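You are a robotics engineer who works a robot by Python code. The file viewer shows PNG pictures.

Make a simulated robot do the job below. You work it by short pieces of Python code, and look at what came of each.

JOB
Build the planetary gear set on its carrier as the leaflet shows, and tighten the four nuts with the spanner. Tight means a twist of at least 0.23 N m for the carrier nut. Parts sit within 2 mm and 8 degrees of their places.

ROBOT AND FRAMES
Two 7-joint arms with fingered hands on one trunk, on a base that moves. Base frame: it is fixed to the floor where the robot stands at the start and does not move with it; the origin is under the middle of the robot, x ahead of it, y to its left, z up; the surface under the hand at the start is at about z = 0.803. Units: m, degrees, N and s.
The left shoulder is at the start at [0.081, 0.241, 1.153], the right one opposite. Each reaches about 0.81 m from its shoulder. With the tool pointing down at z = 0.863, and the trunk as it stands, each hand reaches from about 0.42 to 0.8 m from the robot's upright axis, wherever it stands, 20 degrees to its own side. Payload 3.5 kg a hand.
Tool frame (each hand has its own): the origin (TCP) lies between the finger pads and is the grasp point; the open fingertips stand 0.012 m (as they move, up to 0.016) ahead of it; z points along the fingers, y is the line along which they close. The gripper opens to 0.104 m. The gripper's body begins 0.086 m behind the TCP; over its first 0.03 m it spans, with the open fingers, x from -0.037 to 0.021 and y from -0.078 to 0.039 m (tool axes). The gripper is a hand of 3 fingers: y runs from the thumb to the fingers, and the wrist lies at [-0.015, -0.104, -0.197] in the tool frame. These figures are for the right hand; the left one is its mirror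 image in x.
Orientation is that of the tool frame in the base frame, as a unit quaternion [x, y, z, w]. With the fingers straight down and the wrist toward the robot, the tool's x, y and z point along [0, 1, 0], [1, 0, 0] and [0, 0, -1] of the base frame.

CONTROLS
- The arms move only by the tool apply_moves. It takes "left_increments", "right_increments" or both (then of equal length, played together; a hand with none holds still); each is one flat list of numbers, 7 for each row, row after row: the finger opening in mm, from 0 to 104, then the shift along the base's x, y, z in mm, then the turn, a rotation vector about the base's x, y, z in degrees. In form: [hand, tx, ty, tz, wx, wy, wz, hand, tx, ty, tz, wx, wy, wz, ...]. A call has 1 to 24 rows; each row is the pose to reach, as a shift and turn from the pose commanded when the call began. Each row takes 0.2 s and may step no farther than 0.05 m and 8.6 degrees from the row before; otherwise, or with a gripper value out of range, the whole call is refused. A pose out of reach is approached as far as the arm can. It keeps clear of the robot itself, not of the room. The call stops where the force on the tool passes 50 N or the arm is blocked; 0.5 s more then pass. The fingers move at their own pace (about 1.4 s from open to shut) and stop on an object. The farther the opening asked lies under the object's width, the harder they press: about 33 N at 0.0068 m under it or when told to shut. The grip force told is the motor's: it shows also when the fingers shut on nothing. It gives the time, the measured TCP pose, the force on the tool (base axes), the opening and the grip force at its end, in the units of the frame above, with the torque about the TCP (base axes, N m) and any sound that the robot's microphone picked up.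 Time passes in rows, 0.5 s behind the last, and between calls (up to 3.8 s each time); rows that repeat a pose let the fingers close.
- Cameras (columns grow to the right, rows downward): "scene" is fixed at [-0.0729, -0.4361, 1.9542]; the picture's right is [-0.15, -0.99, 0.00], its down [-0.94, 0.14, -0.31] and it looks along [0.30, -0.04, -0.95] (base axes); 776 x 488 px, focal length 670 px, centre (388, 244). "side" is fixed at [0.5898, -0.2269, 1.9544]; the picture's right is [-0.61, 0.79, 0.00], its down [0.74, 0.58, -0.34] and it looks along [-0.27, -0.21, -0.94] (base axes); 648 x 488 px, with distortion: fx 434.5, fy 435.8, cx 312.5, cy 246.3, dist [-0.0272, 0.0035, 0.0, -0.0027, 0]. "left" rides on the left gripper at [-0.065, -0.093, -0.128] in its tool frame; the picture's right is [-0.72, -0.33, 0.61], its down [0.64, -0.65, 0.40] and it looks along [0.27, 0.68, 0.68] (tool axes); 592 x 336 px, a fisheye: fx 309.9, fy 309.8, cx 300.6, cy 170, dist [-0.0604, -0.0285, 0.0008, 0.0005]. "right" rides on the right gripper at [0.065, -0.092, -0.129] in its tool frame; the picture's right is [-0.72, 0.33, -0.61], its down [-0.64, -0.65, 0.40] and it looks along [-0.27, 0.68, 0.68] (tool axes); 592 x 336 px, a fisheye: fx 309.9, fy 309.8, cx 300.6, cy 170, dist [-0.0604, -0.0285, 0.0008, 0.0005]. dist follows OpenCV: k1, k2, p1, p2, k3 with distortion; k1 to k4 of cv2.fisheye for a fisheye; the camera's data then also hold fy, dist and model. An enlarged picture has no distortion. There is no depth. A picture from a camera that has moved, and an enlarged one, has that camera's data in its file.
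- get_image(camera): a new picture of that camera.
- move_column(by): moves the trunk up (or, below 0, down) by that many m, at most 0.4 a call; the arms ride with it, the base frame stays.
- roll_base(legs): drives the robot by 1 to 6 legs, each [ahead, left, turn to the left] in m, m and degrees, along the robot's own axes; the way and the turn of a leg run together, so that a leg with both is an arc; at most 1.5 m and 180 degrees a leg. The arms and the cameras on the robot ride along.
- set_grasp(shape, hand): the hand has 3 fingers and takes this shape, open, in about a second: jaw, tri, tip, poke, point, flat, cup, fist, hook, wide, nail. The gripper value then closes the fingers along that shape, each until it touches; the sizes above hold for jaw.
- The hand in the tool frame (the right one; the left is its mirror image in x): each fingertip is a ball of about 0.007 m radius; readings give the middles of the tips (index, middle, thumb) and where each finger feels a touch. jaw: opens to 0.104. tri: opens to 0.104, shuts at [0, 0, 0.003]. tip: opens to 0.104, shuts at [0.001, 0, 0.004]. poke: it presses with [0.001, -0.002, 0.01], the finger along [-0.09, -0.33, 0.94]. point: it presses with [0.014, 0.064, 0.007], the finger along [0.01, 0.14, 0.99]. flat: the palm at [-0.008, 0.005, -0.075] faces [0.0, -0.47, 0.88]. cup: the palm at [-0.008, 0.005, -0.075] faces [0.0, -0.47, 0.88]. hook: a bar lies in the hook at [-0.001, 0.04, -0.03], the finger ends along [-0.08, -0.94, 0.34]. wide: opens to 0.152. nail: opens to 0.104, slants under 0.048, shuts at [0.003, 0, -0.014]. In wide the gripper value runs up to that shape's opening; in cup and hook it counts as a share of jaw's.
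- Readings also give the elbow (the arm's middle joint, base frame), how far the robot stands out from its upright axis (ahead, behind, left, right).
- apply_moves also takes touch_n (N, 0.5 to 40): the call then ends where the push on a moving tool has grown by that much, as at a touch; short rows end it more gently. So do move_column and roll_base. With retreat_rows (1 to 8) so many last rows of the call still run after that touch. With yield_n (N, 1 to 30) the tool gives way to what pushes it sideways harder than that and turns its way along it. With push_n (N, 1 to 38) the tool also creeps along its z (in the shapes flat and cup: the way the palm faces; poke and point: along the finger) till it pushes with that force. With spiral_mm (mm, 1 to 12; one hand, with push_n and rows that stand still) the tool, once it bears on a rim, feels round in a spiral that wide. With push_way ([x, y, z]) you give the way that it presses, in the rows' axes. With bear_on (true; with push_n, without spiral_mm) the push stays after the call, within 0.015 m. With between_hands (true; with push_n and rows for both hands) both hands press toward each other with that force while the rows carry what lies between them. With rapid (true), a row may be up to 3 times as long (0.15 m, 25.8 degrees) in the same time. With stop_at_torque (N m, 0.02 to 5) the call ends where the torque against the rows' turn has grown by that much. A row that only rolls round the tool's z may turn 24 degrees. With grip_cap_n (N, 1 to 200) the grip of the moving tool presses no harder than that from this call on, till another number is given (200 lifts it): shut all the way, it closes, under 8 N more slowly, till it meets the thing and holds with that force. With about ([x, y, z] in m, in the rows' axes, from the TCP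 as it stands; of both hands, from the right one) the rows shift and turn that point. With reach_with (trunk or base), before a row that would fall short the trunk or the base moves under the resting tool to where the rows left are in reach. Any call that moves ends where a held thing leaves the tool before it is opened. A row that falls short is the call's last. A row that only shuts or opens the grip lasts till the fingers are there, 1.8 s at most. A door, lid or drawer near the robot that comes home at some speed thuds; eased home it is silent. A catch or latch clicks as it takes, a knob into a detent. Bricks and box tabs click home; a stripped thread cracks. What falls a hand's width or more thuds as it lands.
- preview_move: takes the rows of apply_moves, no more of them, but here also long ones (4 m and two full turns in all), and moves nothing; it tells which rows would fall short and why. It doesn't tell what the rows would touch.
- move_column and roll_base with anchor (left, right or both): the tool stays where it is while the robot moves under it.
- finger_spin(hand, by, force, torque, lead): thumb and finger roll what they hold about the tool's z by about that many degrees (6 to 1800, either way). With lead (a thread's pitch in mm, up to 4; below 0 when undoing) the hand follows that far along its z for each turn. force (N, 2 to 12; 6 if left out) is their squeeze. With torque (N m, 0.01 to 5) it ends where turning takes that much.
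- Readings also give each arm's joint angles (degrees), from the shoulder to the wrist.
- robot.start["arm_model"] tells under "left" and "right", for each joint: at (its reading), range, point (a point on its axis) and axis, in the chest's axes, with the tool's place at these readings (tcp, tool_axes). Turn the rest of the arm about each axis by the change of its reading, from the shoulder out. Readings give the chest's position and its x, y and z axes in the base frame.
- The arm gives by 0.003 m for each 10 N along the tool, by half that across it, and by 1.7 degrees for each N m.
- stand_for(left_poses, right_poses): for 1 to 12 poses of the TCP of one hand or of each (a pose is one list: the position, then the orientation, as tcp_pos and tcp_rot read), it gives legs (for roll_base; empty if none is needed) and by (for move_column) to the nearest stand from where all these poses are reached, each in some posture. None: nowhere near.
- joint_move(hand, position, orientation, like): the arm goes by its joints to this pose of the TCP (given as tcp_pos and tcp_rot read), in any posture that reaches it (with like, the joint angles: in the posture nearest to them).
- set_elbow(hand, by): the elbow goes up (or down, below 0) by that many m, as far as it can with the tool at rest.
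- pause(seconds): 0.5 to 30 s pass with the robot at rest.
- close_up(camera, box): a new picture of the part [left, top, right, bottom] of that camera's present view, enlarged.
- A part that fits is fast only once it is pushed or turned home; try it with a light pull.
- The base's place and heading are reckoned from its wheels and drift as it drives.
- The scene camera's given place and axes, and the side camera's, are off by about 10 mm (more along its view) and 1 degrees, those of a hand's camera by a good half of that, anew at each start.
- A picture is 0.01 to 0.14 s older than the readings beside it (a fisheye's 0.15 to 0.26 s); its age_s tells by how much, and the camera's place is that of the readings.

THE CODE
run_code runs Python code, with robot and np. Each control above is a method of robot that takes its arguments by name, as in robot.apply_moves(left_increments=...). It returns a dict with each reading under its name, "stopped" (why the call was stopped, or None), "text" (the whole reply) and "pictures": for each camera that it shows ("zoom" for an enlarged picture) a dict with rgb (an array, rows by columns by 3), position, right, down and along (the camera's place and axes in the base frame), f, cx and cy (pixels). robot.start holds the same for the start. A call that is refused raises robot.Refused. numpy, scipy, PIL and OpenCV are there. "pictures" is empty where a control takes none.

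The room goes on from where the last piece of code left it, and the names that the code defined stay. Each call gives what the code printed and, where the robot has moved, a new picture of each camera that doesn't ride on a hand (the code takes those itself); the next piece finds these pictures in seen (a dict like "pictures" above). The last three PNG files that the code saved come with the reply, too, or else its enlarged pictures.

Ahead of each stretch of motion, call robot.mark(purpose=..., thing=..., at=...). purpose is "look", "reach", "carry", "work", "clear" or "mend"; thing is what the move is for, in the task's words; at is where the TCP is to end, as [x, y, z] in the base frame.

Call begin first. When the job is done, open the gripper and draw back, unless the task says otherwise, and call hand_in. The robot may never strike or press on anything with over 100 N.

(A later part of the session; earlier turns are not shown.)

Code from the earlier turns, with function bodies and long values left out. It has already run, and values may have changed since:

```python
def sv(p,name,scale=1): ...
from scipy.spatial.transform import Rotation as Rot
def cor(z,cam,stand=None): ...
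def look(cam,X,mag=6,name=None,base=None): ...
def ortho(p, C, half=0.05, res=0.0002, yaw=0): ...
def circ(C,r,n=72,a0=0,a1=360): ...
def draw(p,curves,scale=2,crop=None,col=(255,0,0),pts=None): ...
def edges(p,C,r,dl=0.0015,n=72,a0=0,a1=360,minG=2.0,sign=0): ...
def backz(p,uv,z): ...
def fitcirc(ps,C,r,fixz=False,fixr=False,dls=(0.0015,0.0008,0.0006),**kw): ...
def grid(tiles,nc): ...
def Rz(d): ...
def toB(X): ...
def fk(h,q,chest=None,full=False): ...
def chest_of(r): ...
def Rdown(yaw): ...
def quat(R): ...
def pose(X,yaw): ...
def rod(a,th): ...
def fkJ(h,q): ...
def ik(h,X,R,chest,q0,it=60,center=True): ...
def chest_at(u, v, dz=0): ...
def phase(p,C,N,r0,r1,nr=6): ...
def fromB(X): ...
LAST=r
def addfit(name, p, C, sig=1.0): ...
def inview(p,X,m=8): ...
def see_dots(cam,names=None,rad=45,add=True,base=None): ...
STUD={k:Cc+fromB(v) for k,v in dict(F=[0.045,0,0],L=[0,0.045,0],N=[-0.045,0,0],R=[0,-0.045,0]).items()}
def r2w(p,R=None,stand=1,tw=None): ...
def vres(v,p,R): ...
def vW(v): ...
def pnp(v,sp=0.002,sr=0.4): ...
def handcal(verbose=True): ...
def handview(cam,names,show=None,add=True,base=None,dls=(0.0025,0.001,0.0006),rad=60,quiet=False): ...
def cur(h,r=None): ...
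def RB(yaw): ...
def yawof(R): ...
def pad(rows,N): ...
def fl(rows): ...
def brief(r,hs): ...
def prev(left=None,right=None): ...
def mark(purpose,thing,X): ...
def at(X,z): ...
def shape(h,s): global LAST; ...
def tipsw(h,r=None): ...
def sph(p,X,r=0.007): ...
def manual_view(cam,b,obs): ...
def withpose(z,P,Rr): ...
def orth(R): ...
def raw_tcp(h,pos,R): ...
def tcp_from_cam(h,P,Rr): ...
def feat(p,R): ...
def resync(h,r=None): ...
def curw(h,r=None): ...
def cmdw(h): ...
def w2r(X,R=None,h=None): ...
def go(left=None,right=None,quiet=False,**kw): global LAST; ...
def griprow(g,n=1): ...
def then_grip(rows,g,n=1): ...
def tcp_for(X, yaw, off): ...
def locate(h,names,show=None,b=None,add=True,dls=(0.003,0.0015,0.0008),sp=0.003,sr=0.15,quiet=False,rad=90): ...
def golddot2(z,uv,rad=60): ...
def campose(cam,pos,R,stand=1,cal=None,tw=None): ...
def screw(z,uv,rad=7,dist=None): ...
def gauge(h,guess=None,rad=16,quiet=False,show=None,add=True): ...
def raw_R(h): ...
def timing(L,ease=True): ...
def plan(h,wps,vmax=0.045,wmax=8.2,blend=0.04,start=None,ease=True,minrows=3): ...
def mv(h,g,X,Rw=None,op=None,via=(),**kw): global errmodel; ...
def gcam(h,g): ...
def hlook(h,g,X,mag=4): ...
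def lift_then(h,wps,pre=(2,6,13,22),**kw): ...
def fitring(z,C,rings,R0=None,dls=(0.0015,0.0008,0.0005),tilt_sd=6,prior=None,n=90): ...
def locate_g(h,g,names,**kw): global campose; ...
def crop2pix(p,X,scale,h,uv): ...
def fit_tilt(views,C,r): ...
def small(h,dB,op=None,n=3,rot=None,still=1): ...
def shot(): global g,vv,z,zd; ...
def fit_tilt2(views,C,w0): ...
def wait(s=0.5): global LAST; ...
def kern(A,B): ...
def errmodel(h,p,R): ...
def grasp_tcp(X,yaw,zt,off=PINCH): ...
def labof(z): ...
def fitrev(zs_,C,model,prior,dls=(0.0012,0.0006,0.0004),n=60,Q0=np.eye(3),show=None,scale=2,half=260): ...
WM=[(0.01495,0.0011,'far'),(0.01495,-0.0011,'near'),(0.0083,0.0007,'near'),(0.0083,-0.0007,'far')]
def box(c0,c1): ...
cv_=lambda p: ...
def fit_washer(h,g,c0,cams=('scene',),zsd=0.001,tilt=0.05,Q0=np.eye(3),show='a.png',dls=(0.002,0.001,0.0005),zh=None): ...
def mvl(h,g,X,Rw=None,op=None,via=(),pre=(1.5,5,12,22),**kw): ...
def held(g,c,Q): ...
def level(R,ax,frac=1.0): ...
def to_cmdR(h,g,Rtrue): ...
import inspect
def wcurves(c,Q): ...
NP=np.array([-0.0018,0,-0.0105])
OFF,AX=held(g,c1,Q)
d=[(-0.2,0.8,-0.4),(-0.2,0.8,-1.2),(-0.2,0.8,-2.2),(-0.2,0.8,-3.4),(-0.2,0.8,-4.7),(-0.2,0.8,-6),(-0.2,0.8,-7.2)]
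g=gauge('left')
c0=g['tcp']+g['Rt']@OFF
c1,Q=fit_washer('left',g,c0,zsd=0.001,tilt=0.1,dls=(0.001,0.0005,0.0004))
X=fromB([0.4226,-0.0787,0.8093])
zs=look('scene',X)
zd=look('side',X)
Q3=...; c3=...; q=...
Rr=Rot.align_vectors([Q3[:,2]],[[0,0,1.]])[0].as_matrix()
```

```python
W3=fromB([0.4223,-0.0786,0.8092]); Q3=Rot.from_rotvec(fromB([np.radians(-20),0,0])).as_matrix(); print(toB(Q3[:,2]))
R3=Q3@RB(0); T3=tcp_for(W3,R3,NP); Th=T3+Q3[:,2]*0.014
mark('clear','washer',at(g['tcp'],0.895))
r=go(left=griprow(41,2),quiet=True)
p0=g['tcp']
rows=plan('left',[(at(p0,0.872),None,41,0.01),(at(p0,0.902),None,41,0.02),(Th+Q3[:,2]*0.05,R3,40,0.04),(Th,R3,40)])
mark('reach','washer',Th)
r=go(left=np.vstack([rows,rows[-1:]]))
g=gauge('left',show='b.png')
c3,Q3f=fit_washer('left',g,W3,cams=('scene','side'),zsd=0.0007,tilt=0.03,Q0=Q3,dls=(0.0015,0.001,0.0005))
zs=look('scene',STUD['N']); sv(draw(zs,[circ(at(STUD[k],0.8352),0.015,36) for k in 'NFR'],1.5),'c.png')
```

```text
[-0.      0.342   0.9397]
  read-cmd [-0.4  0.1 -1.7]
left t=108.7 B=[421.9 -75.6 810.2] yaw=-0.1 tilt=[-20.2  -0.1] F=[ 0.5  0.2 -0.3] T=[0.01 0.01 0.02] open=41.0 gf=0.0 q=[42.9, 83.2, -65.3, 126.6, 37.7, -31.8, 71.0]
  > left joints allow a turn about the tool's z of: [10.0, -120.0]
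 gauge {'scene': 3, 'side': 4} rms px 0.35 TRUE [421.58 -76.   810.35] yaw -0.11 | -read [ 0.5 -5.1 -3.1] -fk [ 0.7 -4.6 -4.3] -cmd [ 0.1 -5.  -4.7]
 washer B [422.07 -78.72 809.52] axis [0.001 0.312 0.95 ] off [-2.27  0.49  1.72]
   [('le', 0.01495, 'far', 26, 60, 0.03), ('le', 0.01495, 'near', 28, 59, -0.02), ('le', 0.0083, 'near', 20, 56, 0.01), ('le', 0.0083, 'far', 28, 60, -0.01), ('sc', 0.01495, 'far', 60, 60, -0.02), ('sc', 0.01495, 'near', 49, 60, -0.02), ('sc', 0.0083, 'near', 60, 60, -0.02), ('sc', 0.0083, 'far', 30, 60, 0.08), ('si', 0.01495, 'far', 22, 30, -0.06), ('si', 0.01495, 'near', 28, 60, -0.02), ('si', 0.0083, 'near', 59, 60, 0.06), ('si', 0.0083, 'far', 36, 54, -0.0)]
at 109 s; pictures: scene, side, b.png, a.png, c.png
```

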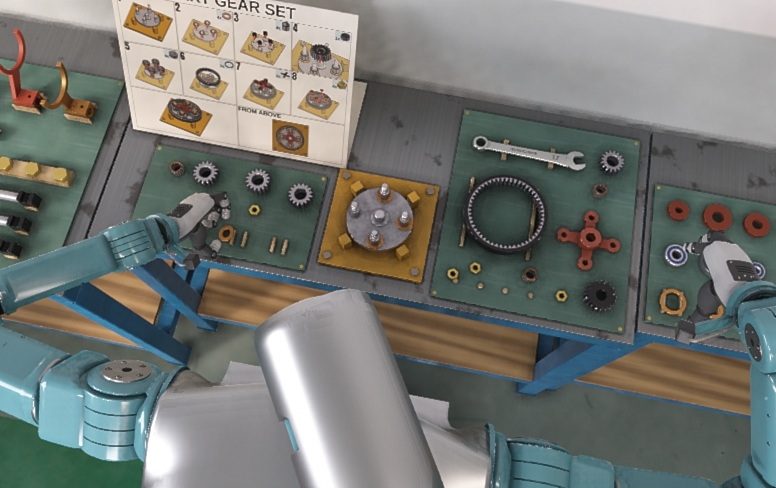

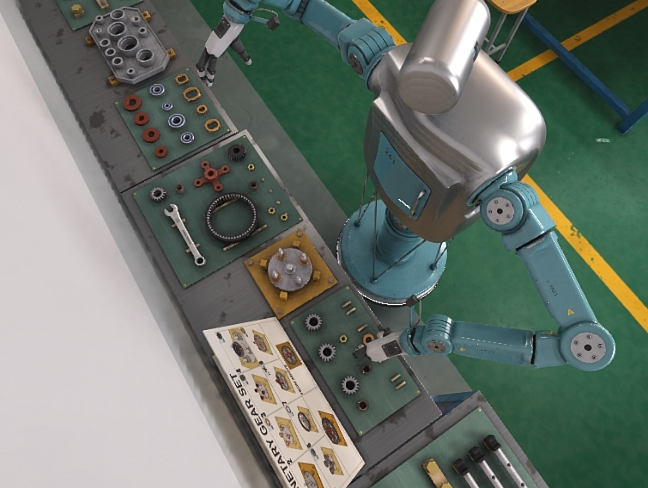

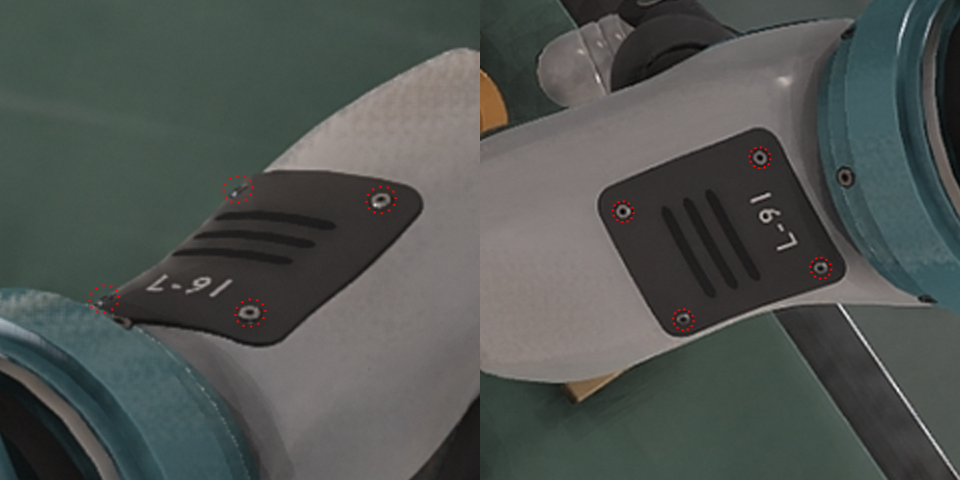

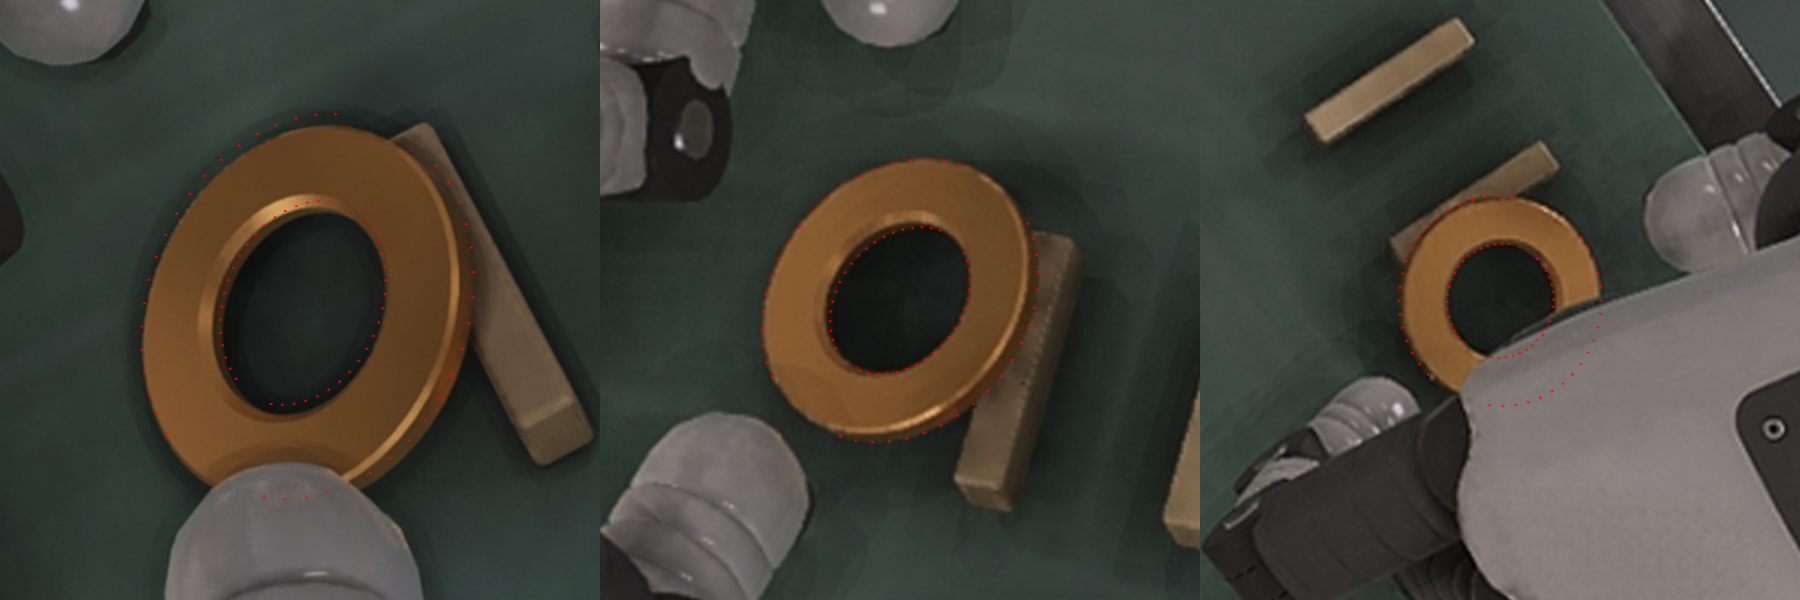

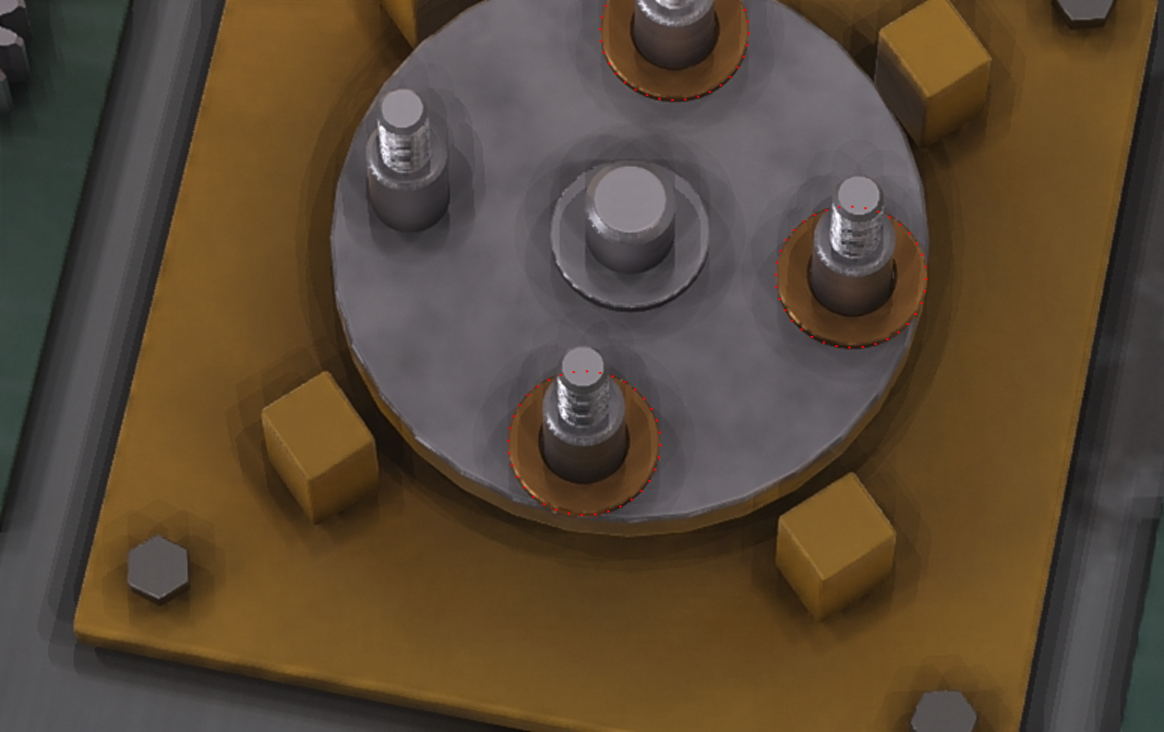

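```python
g=gauge('left')
c3h,Q3h=fit_washer('left',g,c3,cams=(),zsd=0.002,tilt=0.03,Q0=Q3,dls=(0.0015,0.001,0.0005))
print(LAST['left_fingertips'])
```

```text
gauge {'scene': 3, 'side': 4} rms px 0.1 TRUE [421.68 -75.87 810.56] yaw -0.11 | -read [ 0.6 -5.  -2.8] -fk [ 0.8 -4.5 -4.1] -cmd [ 0.2 -4.9 -4.5]
 washer B [422.29 -78.14 807.95] axis [-0.006  0.311  0.95 ] off [-1.23  0.61  3.23]
   [('le', 0.01495, 'far', 60, 60, 0.02), ('le', 0.01495, 'near', 43, 60, 0.03), ('le', 0.0083, 'near', 60, 60, -0.03), ('le', 0.0083, 'far', 50, 60, -0.04)]
[[-0.0016, 0.0285, -0.0132], [0.0086, -0.0037, -0.0473], [-0.0006, -0.0292, -0.0152]]
at 109 s; pictures: a.png
```

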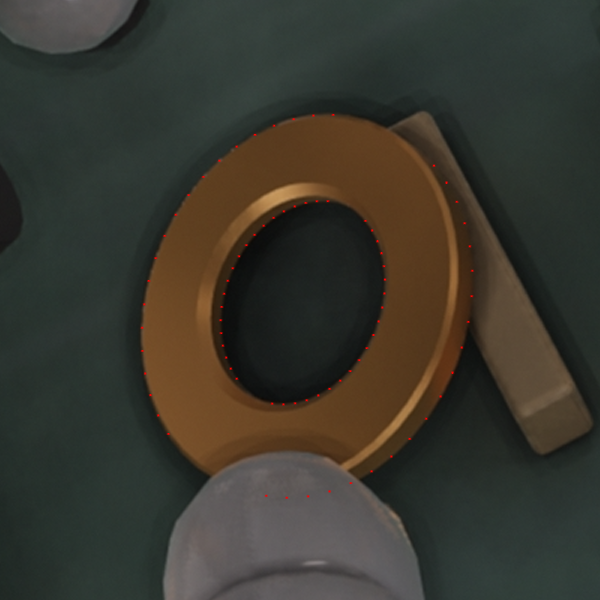

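```python
dT=np.array([0.57,0.8,13.6]); dB=toB(g['Rt']@dT); print(dB)
mark('reach','washer',g['tcp']+fromB(dB)/1000)
r=go(left=small('left',dB,n=4,still=1))
g=gauge('left')
c3h,Q3h=fit_washer('left',g,c3h,cams=(),zsd=0.002,tilt=0.03,Q0=Q3h,dls=(0.0015,0.001,0.0005))
```

```text
[  0.825   -4.1496 -12.9624]
  read-cmd [0.1 1.6 0.7]
left t=109.9 B=[423.2 -78.3 799.5] yaw=-0.1 tilt=[-20.2  -0.1] F=[-0.1  0.9  0.2] T=[ 0.01  0.   -0.01] open=41.0 gf=0.1 q=[41.7, 81.2, -65.6, 125.2, 35.1, -31.7, 72.2]
  > left joints allow a turn about the tool's z of: [10.0, -130.0]
 gauge {'scene': 3, 'side': 4} rms px 0.24 TRUE [423.3  -79.77 798.72] yaw -0.13 | -read [ 0.9 -6.2 -4.1] -fk [ 1.2 -4.3 -3.4] -cmd [ 1.  -4.6 -3.4]
 washer B [422.12 -78.74 808.84] axis [-0.003  0.312  0.95 ] off [-2.53 -1.17 -9.86]
   [('le', 0.01495, 'far', 60, 60, 0.02), ('le', 0.01495, 'near', 37, 58, 0.03), ('le', 0.0083, 'near', 60, 60, -0.03), ('le', 0.0083, 'far', 55, 60, -0.05)]
at 110 s; pictures: scene, side, a.png
```

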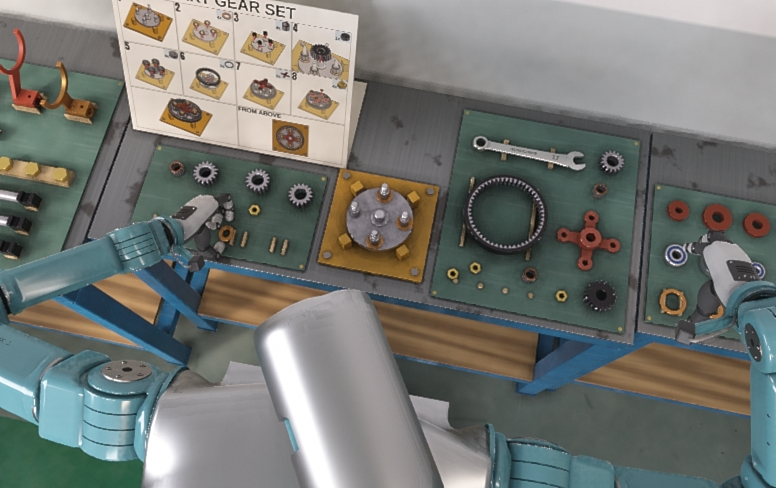

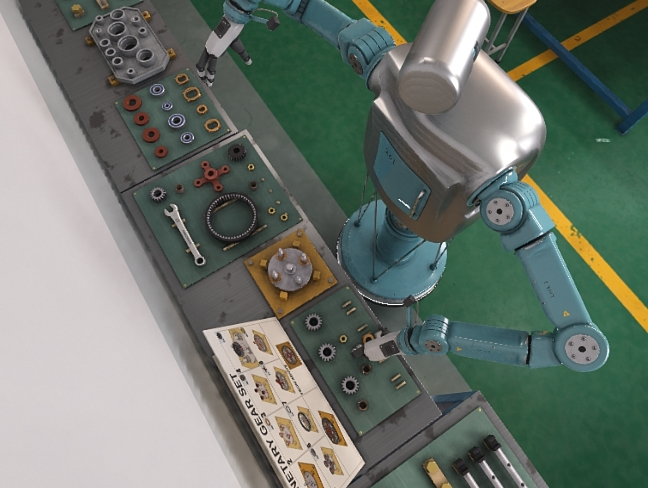

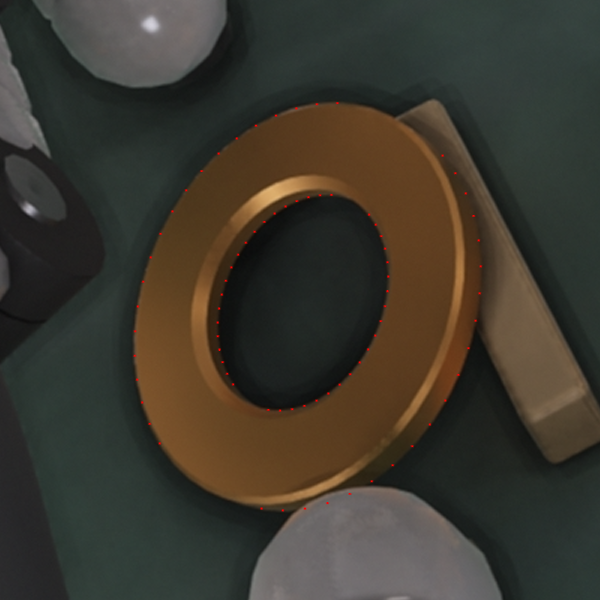

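```python
d=g['Rt']@np.array([-0.5,-0.6,0.8])
r=go(left=np.array([[38,*d,0,0,0],[0,*d,0,0,0],[0,*d,0,0,0]]),grip_cap_n=3)
g=gauge('left'); print(r['left_fingertips'])
c1,Q=fit_washer('left',g,c3h,cams=(),zsd=0.002,tilt=0.05,Q0=Q3h,dls=(0.0015,0.001,0.0005))
```

```text
read-cmd [0.2 1.5 0.5]
left t=111.5 B=[422.7 -79.2 798.6] yaw=-0.1 tilt=[-20.2  -0.3] F=[-0.6  1.2  2.5] T=[-0.03 -0.   -0.02] open=25.0 gf=3.5 q=[41.5, 81.4, -65.6, 125.3, 34.7, -31.6, 72.5]
  > left_touch: [[-0.0018, 0.0125, -0.0109], -, [-0.0019, -0.0161, -0.0109]]
  > left joints allow a turn about the tool's z of: [10.0, -130.0]
 gauge {'scene': 3, 'side': 4} rms px 0.32 TRUE [422.18 -79.71 797.91] yaw -0.11 | -read [ 0.3 -5.3 -4.1] -fk [ 1.2 -5.2 -4.1] -cmd [ 0.5 -3.8 -3.6]
[[-0.002, 0.0183, -0.0139], [0.0088, -0.0039, -0.0517], [-0.0023, -0.0225, -0.0151]]
 washer B [421.28 -78.57 809.21] axis [-0.     0.312  0.95 ] off [ -2.83  -0.87 -11.  ]
   [('le', 0.01495, 'far', 56, 60, 0.03), ('le', 0.01495, 'near', 42, 60, 0.02), ('le', 0.0083, 'near', 60, 60, -0.02), ('le', 0.0083, 'far', 56, 60, -0.03)]
at 112 s; pictures: scene, side, a.png
```

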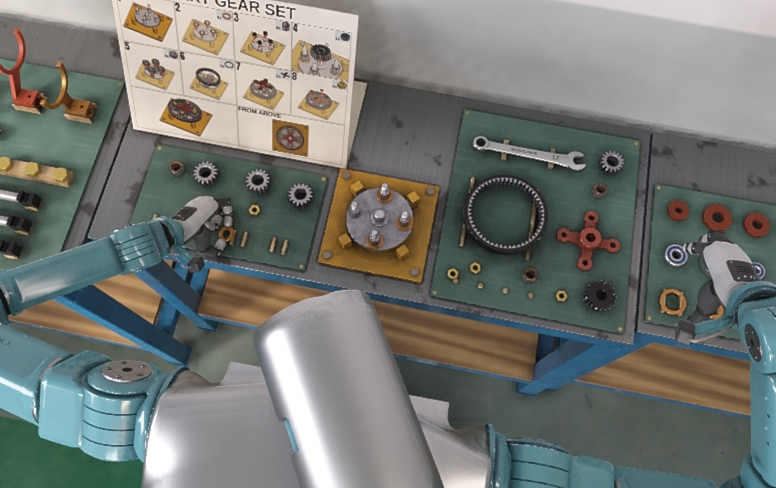

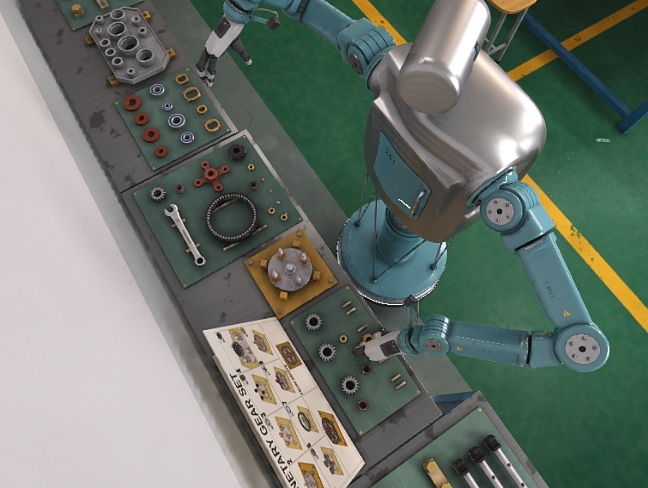

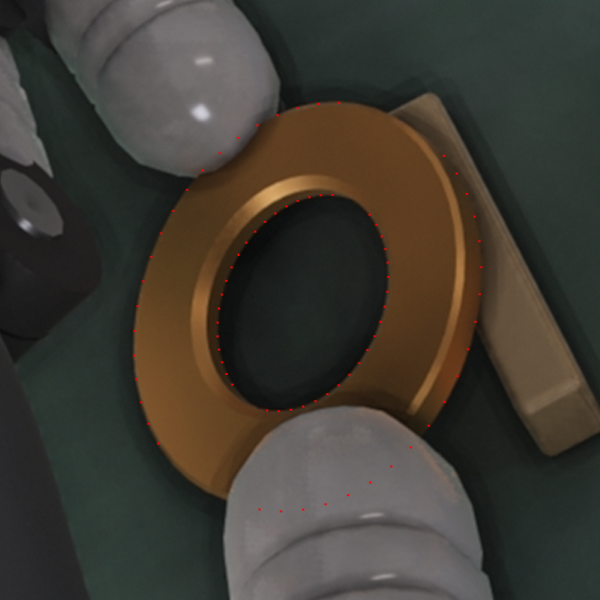

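```python
mark('carry','washer',g['tcp']+[0,0,0.008])
d=[(-0.8,0,-0.2),(-0.8,0,-0.9),(-0.8,0,-1.7),(-0.8,0,-2.5),(-0.8,0,-3.4),(-0.8,0,-4.4),(-0.8,0,-5.7),(-0.8,0,-7.8)]
r=go(left=np.array([[0,*(g['Rt']@np.array(x)),0,0,0] for x in d]))
g=gauge('left'); c0=g['tcp']+g['Rt']@np.array([-0.002,0,-0.0101])
c1,Q=fit_washer('left',g,c0,zsd=0.0015,tilt=0.15,Q0=Q,dls=(0.002,0.0015,0.001,0.0005))
```

```text
read-cmd [-0.1  0.6 -1.2]
left t=113.5 B=[422.4 -78.2 804.4] yaw=-0.1 tilt=[-20.1  -0.1] F=[ 0.  -0.1 -1.1] T=[-0.03  0.01  0.  ] open=24.7 gf=3.2 q=[42.2, 82.0, -65.2, 126.0, 36.3, -32.2, 71.7]
  > left_touch: [[-0.0007, 0.0132, -0.01], -, [-0.0027, -0.0158, -0.01]]
  > left joints allow a turn about the tool's z of: [10.0, -120.0]
 gauge {'scene': 3, 'side': 4} rms px 0.16 TRUE [422.94 -79.03 804.63] yaw -0.13 | -read [ 1.3 -5.7 -3.3] -fk [ 0.9 -4.8 -3.9] -cmd [ 1.2 -5.1 -4.5]
 washer B [423.1  -77.76 815.51] axis [0.017 0.337 0.941] off [ -2.54   0.18 -10.65]
   [('le', 0.01495, 'far', 14, 58, 0.0), ('le', 0.01495, 'near', 51, 60, 0.02), ('le', 0.0083, 'near', 25, 59, -0.08), ('le', 0.0083, 'far', 35, 60, 0.11), ('sc', 0.01495, 'far', 23, 60, -0.19), ('sc', 0.01495, 'near', 53, 59, 0.0), ('sc', 0.0083, 'near', 12, 56, 0.17), ('sc', 0.0083, 'far', 60, 60, 0.06)]
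at 114 s; pictures: scene, side, a.png
```

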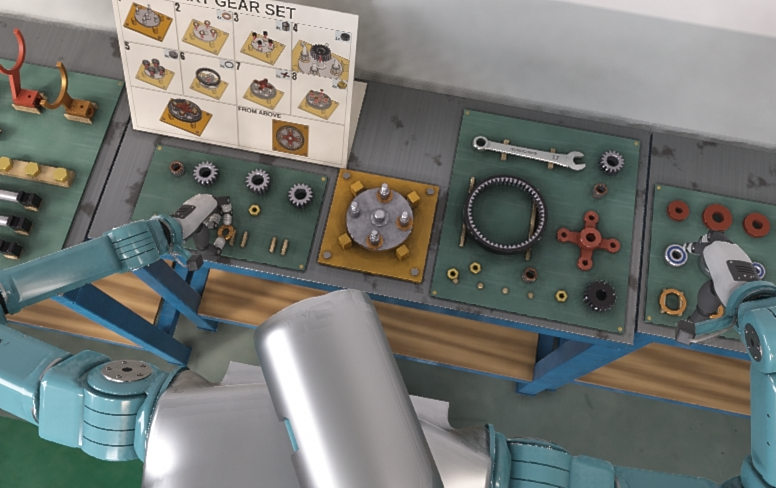

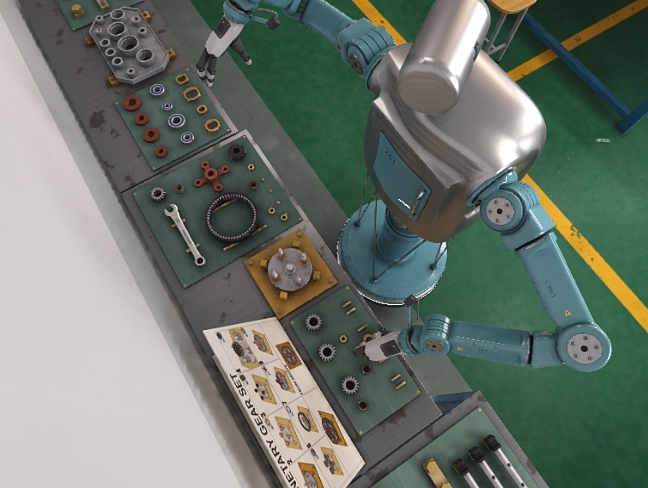

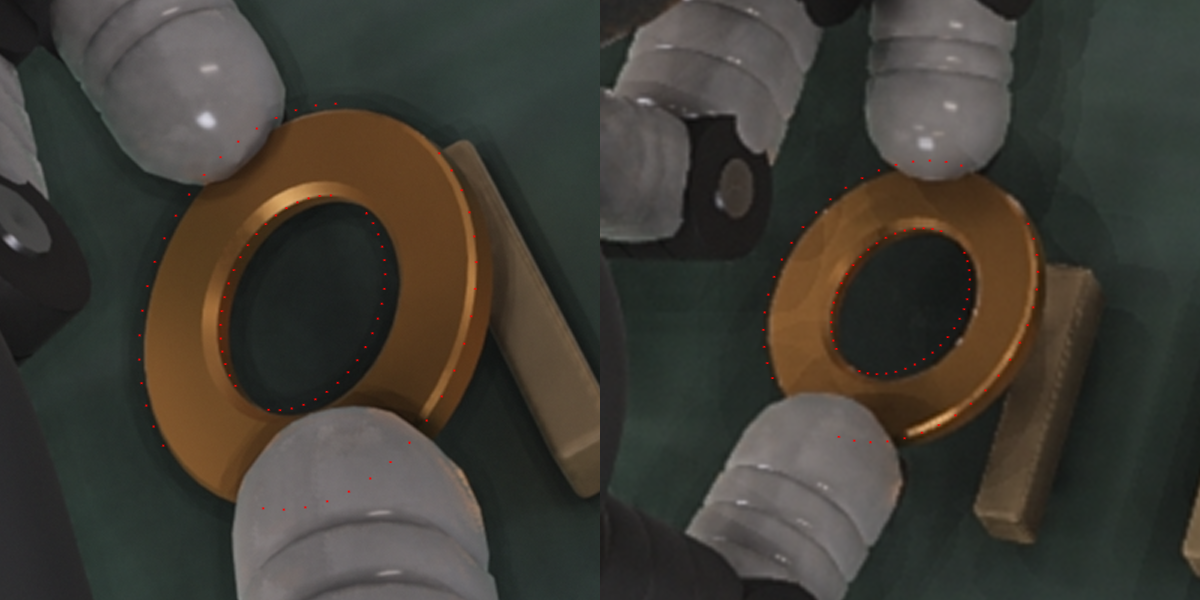

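```python
def fit_multi(h,g,c0,model,cams=('scene',),Q0=np.eye(3),zsd=0.0015,tilt=0.12,show='a.png',dls=(0.001,0.0006,0.0004),spread=0.001,mag=5,extra=()):
    vs=([hlook(h,g,c0,mag)] if h else [])+[look(cm,c0) for cm in cams]
    pr=lambda y:np.r_[(y[:2]-c0[:2])/0.003,(y[2]-c0[2])/zsd,y[3:]/tilt]
    best=None
    for d in [(0,0,0),(1,0,0),(-1,0,0),(0,1,0),(0,-1,0),(0,0,1),(0,0,-1)]+list(extra):
        try: c,Q,q=fitrev(vs,c0+np.array(d)*spread,model,pr,dls=dls,Q0=Q0)
        except Exception as e: continue
        sc=sum(x[3] for x in q)
        if best is None or sc>best[0]: best=(sc,c,Q,q)
    sc,c,Q,q=best
    c,Q,q=fitrev(vs,c,model,pr,dls=dls[-1:],Q0=Q,show=show,half=300,scale=1.5)
    print(' part B',np.round(toB(c)*1e3,2),'axis',np.round(toB(Q[:,2]),3),('off',np.round(g['Rt'].T@(c-g['tcp'])*1e3,2),'ax',np.round(g['Rt'].T@Q[:,2],3)) if g else '',sum(x[3] for x in q),'/',sum(x[4] for x in q)); 
    print('  ',q)
    return c,Q
c1,Q=fit_multi('left',g,c1,WM,Q0=Q)
```

```text
part B [422.95 -78.19 814.41] axis [-0.01   0.299  0.954] ('off', array([-2.56,  0.03, -9.48]), 'ax', array([-0.046, -0.009, -0.999])) 431 / 479
   [('le', 0.01495, 'far', 54, 60, 0.05), ('le', 0.01495, 'near', 48, 60, 0.04), ('le', 0.0083, 'near', 57, 60, -0.05), ('le', 0.0083, 'far', 56, 60, -0.03), ('sc', 0.01495, 'far', 57, 60, -0.06), ('sc', 0.01495, 'near', 53, 59, 0.02), ('sc', 0.0083, 'near', 60, 60, -0.0), ('sc', 0.0083, 'far', 46, 60, 0.08)]
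at 114 s; pictures: a.png
```

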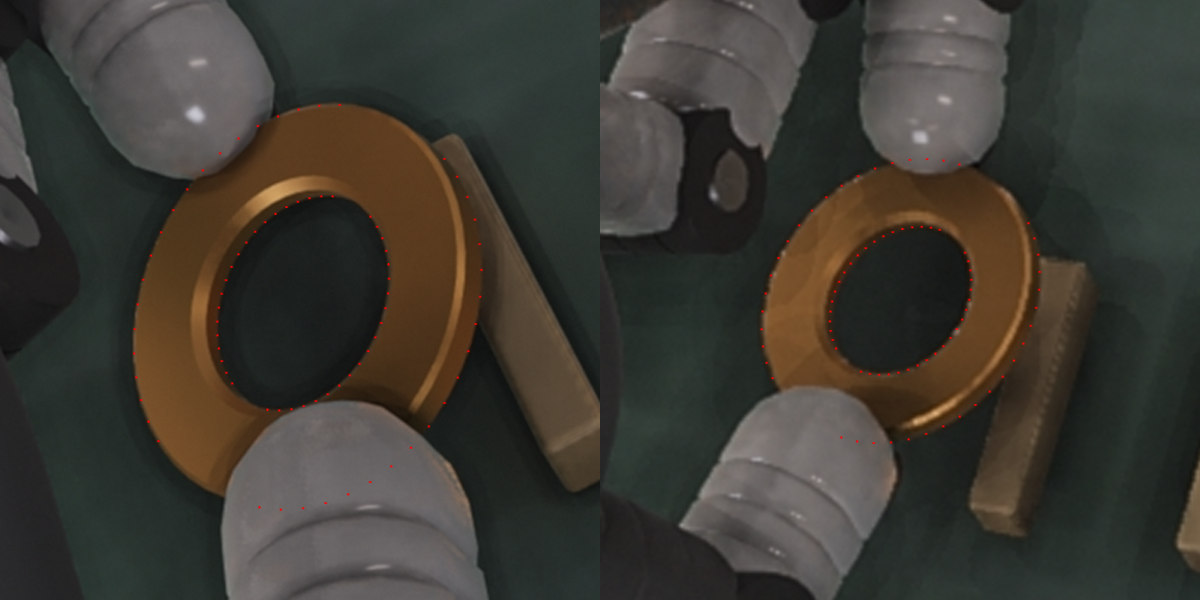

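```python
OFF,AX=held(g,c1,Q); Rl=level(RB(-15),AX); Rc_=Rl
S=STUD['L']; T1=tcp_for(at(S,0.8855),Rl,OFF)
rows=plan('left',[(g['tcp']+fromB([0,0.005,0.03]),None,0,0.02),(at(g['tcp']+fromB([0.015,-0.04,0]),0.882),Rot.from_rotvec(0.5*Rot.from_matrix(Rl@g['Rt'].T).as_rotvec()).as_matrix()@g['Rt'],0,0.04),(at(T1,0.890),Rc_,0,0.012),(T1,Rc_,0)],vmax=0.033)
print(len(rows)); prev(left=rows); mark('carry','washer',T1)
r=go(left=np.vstack([rows,rows[-1:]]))
g=gauge('left'); c0=g['tcp']+g['Rt']@OFF
c1,Q=fit_multi('left',g,c0,WM)
```

```text
12
12 rows: every row is in reach
left fingertips at the last pose, as now bent (base frame): [[0.382, -0.458, 0.893], [0.372, -0.435, 0.931], [0.349, -0.435, 0.894]]
  read-cmd [ 1.2 -1.  -2.8]
left t=116.3 B=[ 499.3 -301.3  873.1] yaw=-15.1 tilt=[-2.5  0.8] F=[-0.5  0.8  0.4] T=[-0.01  0.01  0.01] open=22.8 gf=3.4 q=[70.8, 31.6, -72.6, 116.4, 36.9, -81.9, 62.7]
  > left_touch: [[-0.0021, 0.0123, -0.0081], -, [0.0006, -0.0159, -0.0082]]
  > left joints allow a turn about the tool's z of: [210.0, -120.0]
 gauge {'scene': 4, 'side': 4} rms px 0.69 TRUE [ 498.53 -300.99  873.4 ] yaw -15.02 | -read [-0.2 -4.1 -3.1] -fk [ 0.6 -4.7 -3.8] -cmd [ 1.  -5.1 -5.9]
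 part B [ 498.32 -303.03  881.35] axis [-0.053 -0.09   0.994] ('off', array([-2.39,  0.29, -7.84]), 'ax', array([-0.148, -0.033, -0.988])) 366 / 424
   [('le', 0.01495, 'far', 52, 60, -0.03), ('le', 0.01495, 'near', 54, 60, 0.04), ('le', 0.0083, 'near', 43, 60, -0.03), ('le', 0.0083, 'far', 54, 60, 0.03), ('sc', 0.01495, 'far', 37, 45, -0.04), ('sc', 0.01495, 'near', 37, 41, -0.02), ('sc', 0.0083, 'near', 40, 40, 0.0), ('sc', 0.0083, 'far', 49, 58, 0.04)]
at 116 s; pictures: scene, side, a.png
```

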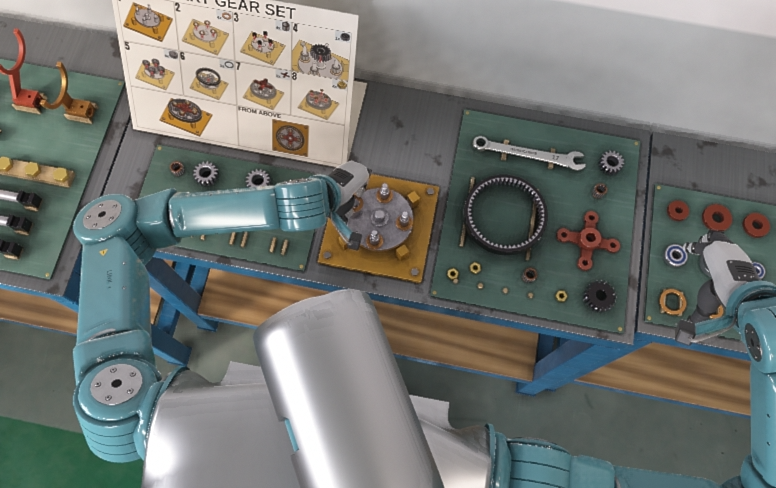

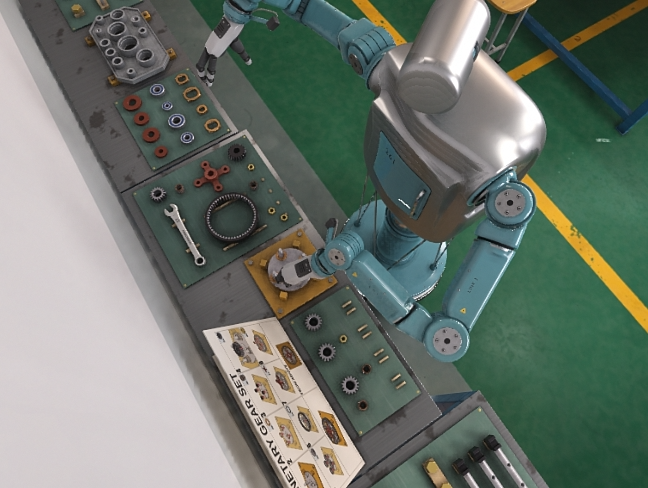

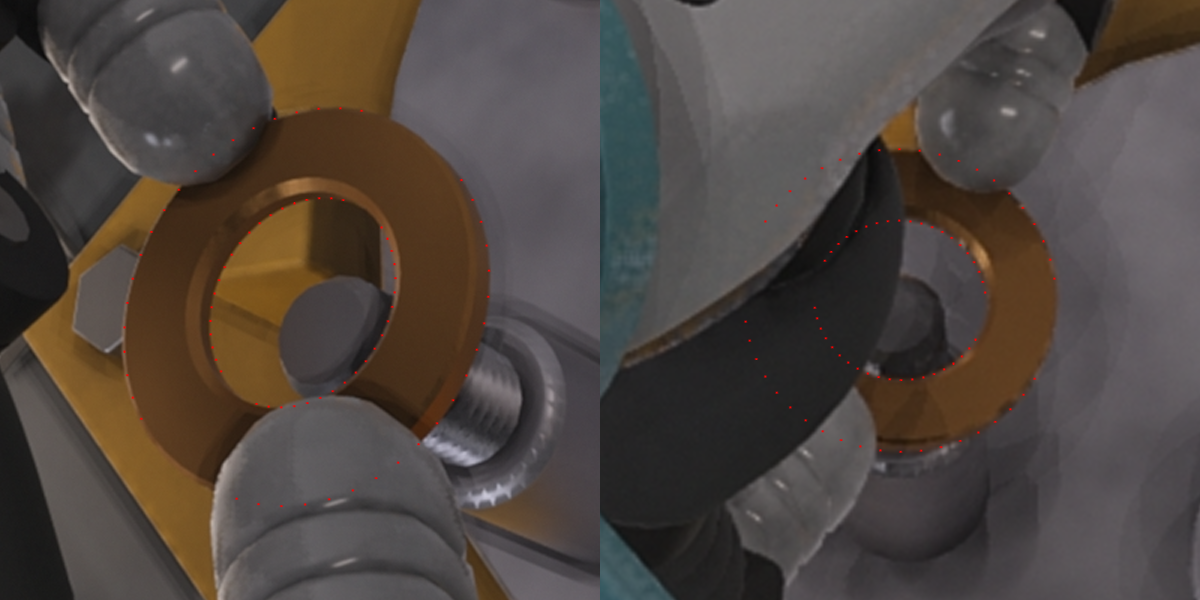

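```python
g=gauge('left',show='b.png')
zh=hlook('left',g,at(STUD['L'],0.868),3.5)
S=STUD['L']
sv(draw(zh,[circ(at(S,0.8793),0.0042,24),circ(at(S,0.8557),0.008,36),circ(at(S,0.833),0.008,36),circ(at(S,0.857),0.005,24)],1.5),'a.png')
```

```text
gauge {'scene': 4, 'side': 4} rms px 0.68 TRUE [ 498.54 -300.98  873.37] yaw -15.02 | -read [-0.1 -4.1 -3.1] -fk [ 0.6 -4.7 -3.8] -cmd [ 1.  -5.1 -6. ]
at 116 s; pictures: b.png, a.png
```

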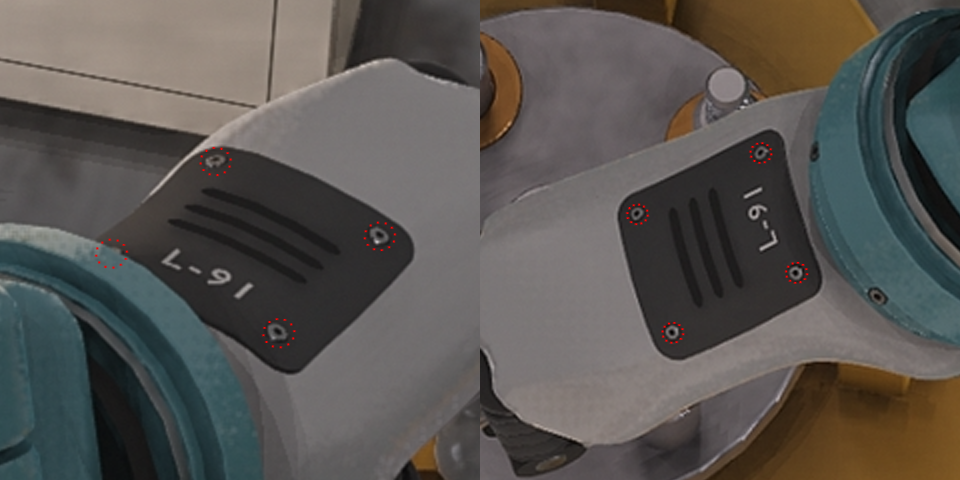

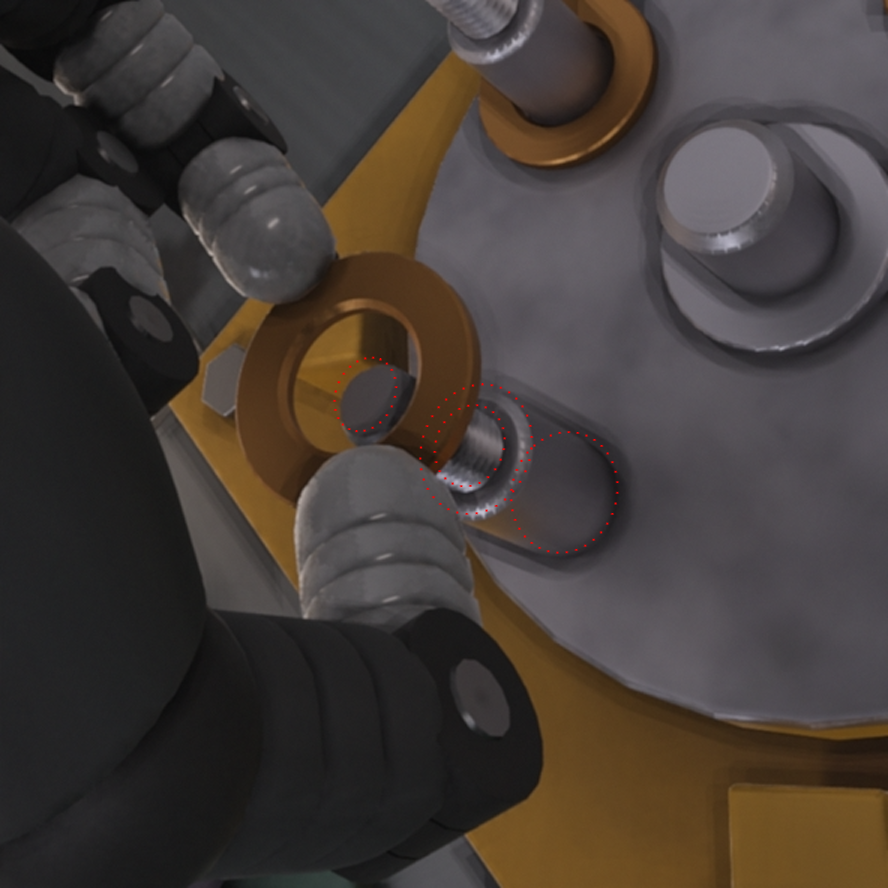

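```python
src=inspect.getsource(gauge).replace("P,Rr=ap(s.x)\n    ns=","P,Rr=ap(s.x)\n    for _ in range(2):\n        e=np.linalg.norm(f(s.x)[:-6].reshape(-1,2),axis=1)*0.35\n        if e.max()>0.8 and len(obs)>4:\n            obs.pop(int(e.argmax())); s=least_squares(f,s.x,x_scale=1e-3,loss='soft_l1',f_scale=2); P,Rr=ap(s.x)\n    ns=")
GAUGE_SRC=src; exec(src)
g=gauge('left'); c1,Q=fit_multi('left',g,c1,WM,Q0=Q,show=None)
OFF,AX=held(g,c1,Q); Rl=level(g['Rt'],AX); Rc_=to_cmdR('left',g,Rl); S=STUD['L']
T1=tcp_for(at(S,0.878),Rl,OFF); T2=tcp_for(at(S,0.8605),Rl,OFF)
rows=mv('left',g,T2,Rc_,via=[(T1,Rc_,None,0.003)],vmax=0.007); print(np.round(rows,1)); prev(left=rows)
mark('carry','washer',T2)
r=go(left=np.vstack([rows,rows[-1:]]))
g=gauge('left'); c0=g['tcp']+g['Rt']@OFF; print(toB(c0)*1e3)
c1,Q=fit_multi('left',g,c0,WM)
```

```text
gauge {'scene': 3, 'side': 4} rms px 0.21 TRUE [ 498.59 -300.91  873.63] yaw -15.09 | -read [-0.1 -4.1 -2.9] -fk [ 0.7 -4.6 -3.6] -cmd [ 1.1 -5.1 -5.7]
 part B [ 498.15 -303.03  881.83] axis [-0.05  -0.09   0.995] ('off', array([-2.55,  0.09, -8.09]), 'ax', array([-0.147, -0.03 , -0.989])) 365 / 430
   [('le', 0.01495, 'far', 52, 60, -0.05), ('le', 0.01495, 'near', 52, 60, 0.03), ('le', 0.0083, 'near', 40, 60, -0.03), ('le', 0.0083, 'far', 55, 60, 0.05), ('sc', 0.01495, 'far', 37, 50, 0.01), ('sc', 0.01495, 'near', 38, 41, -0.03), ('sc', 0.0083, 'near', 42, 44, 0.02), ('sc', 0.0083, 'far', 49, 55, 0.03)]
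[[  0.   -0.5   0.1  -2.3  -2.3   2.6  -0. ]
 [  0.   -0.9   0.2  -8.2  -3.9   4.5  -0. ]
 [  0.   -0.9   0.2 -14.7  -3.9   4.5  -0. ]
 [  0.   -0.9   0.2 -19.   -3.9   4.5  -0. ]
 [  0.   -0.9   0.2 -21.   -3.9   4.5  -0. ]
 [  0.   -0.9   0.2 -21.4  -3.9   4.5  -0. ]]
6 rows: every row is in reach
left fingertips at the last pose, as now bent (base frame): [[0.382, -0.456, 0.87], [0.375, -0.431, 0.909], [0.35, -0.433, 0.873]]
  read-cmd [-0.2  1.1 -0.3]
left t=117.8 B=[ 496.9 -299.3  854.1] yaw=-15.2 tilt=[-7.9  3.8] F=[ 0.7  0.6 -0.1] T=[-0.02  0.02  0.01] open=22.8 gf=2.9 q=[66.9, 34.0, -70.9, 114.6, 38.8, -74.8, 61.7]
  > left_touch: [[-0.002, 0.0137, -0.0085], -, [0.0007, -0.0162, -0.0081]]
  > left joints allow a turn about the tool's z of: [200.0, -120.0]
 gauge {'scene': 2, 'side': 4} rms px 0.13 TRUE [ 497.7  -299.69  853.88] yaw -15.18 | -read [ 1.3 -4.8 -3.7] -fk [ 0.9 -3.5 -3.8] -cmd [ 1.1 -3.7 -4. ]
[ 497.6801 -301.053   862.259 ]
 part B [ 497.68 -301.07  862.18] axis [-0.002  0.003  1.   ] ('off', array([-2.55,  0.1 , -8.02]), 'ax', array([-0.145, -0.032, -0.989])) 373 / 441
   [('le', 0.01495, 'far', 49, 59, -0.03), ('le', 0.01495, 'near', 51, 60, 0.02), ('le', 0.0083, 'near', 53, 60, -0.02), ('le', 0.0083, 'far', 44, 60, 0.08), ('sc', 0.01495, 'far', 40, 44, -0.09), ('sc', 0.01495, 'near', 46, 53, -0.04), ('sc', 0.0083, 'near', 57, 60, 0.03), ('sc', 0.0083, 'far', 33, 45, -0.02)]
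at 118 s; pictures: scene, side, a.png
```

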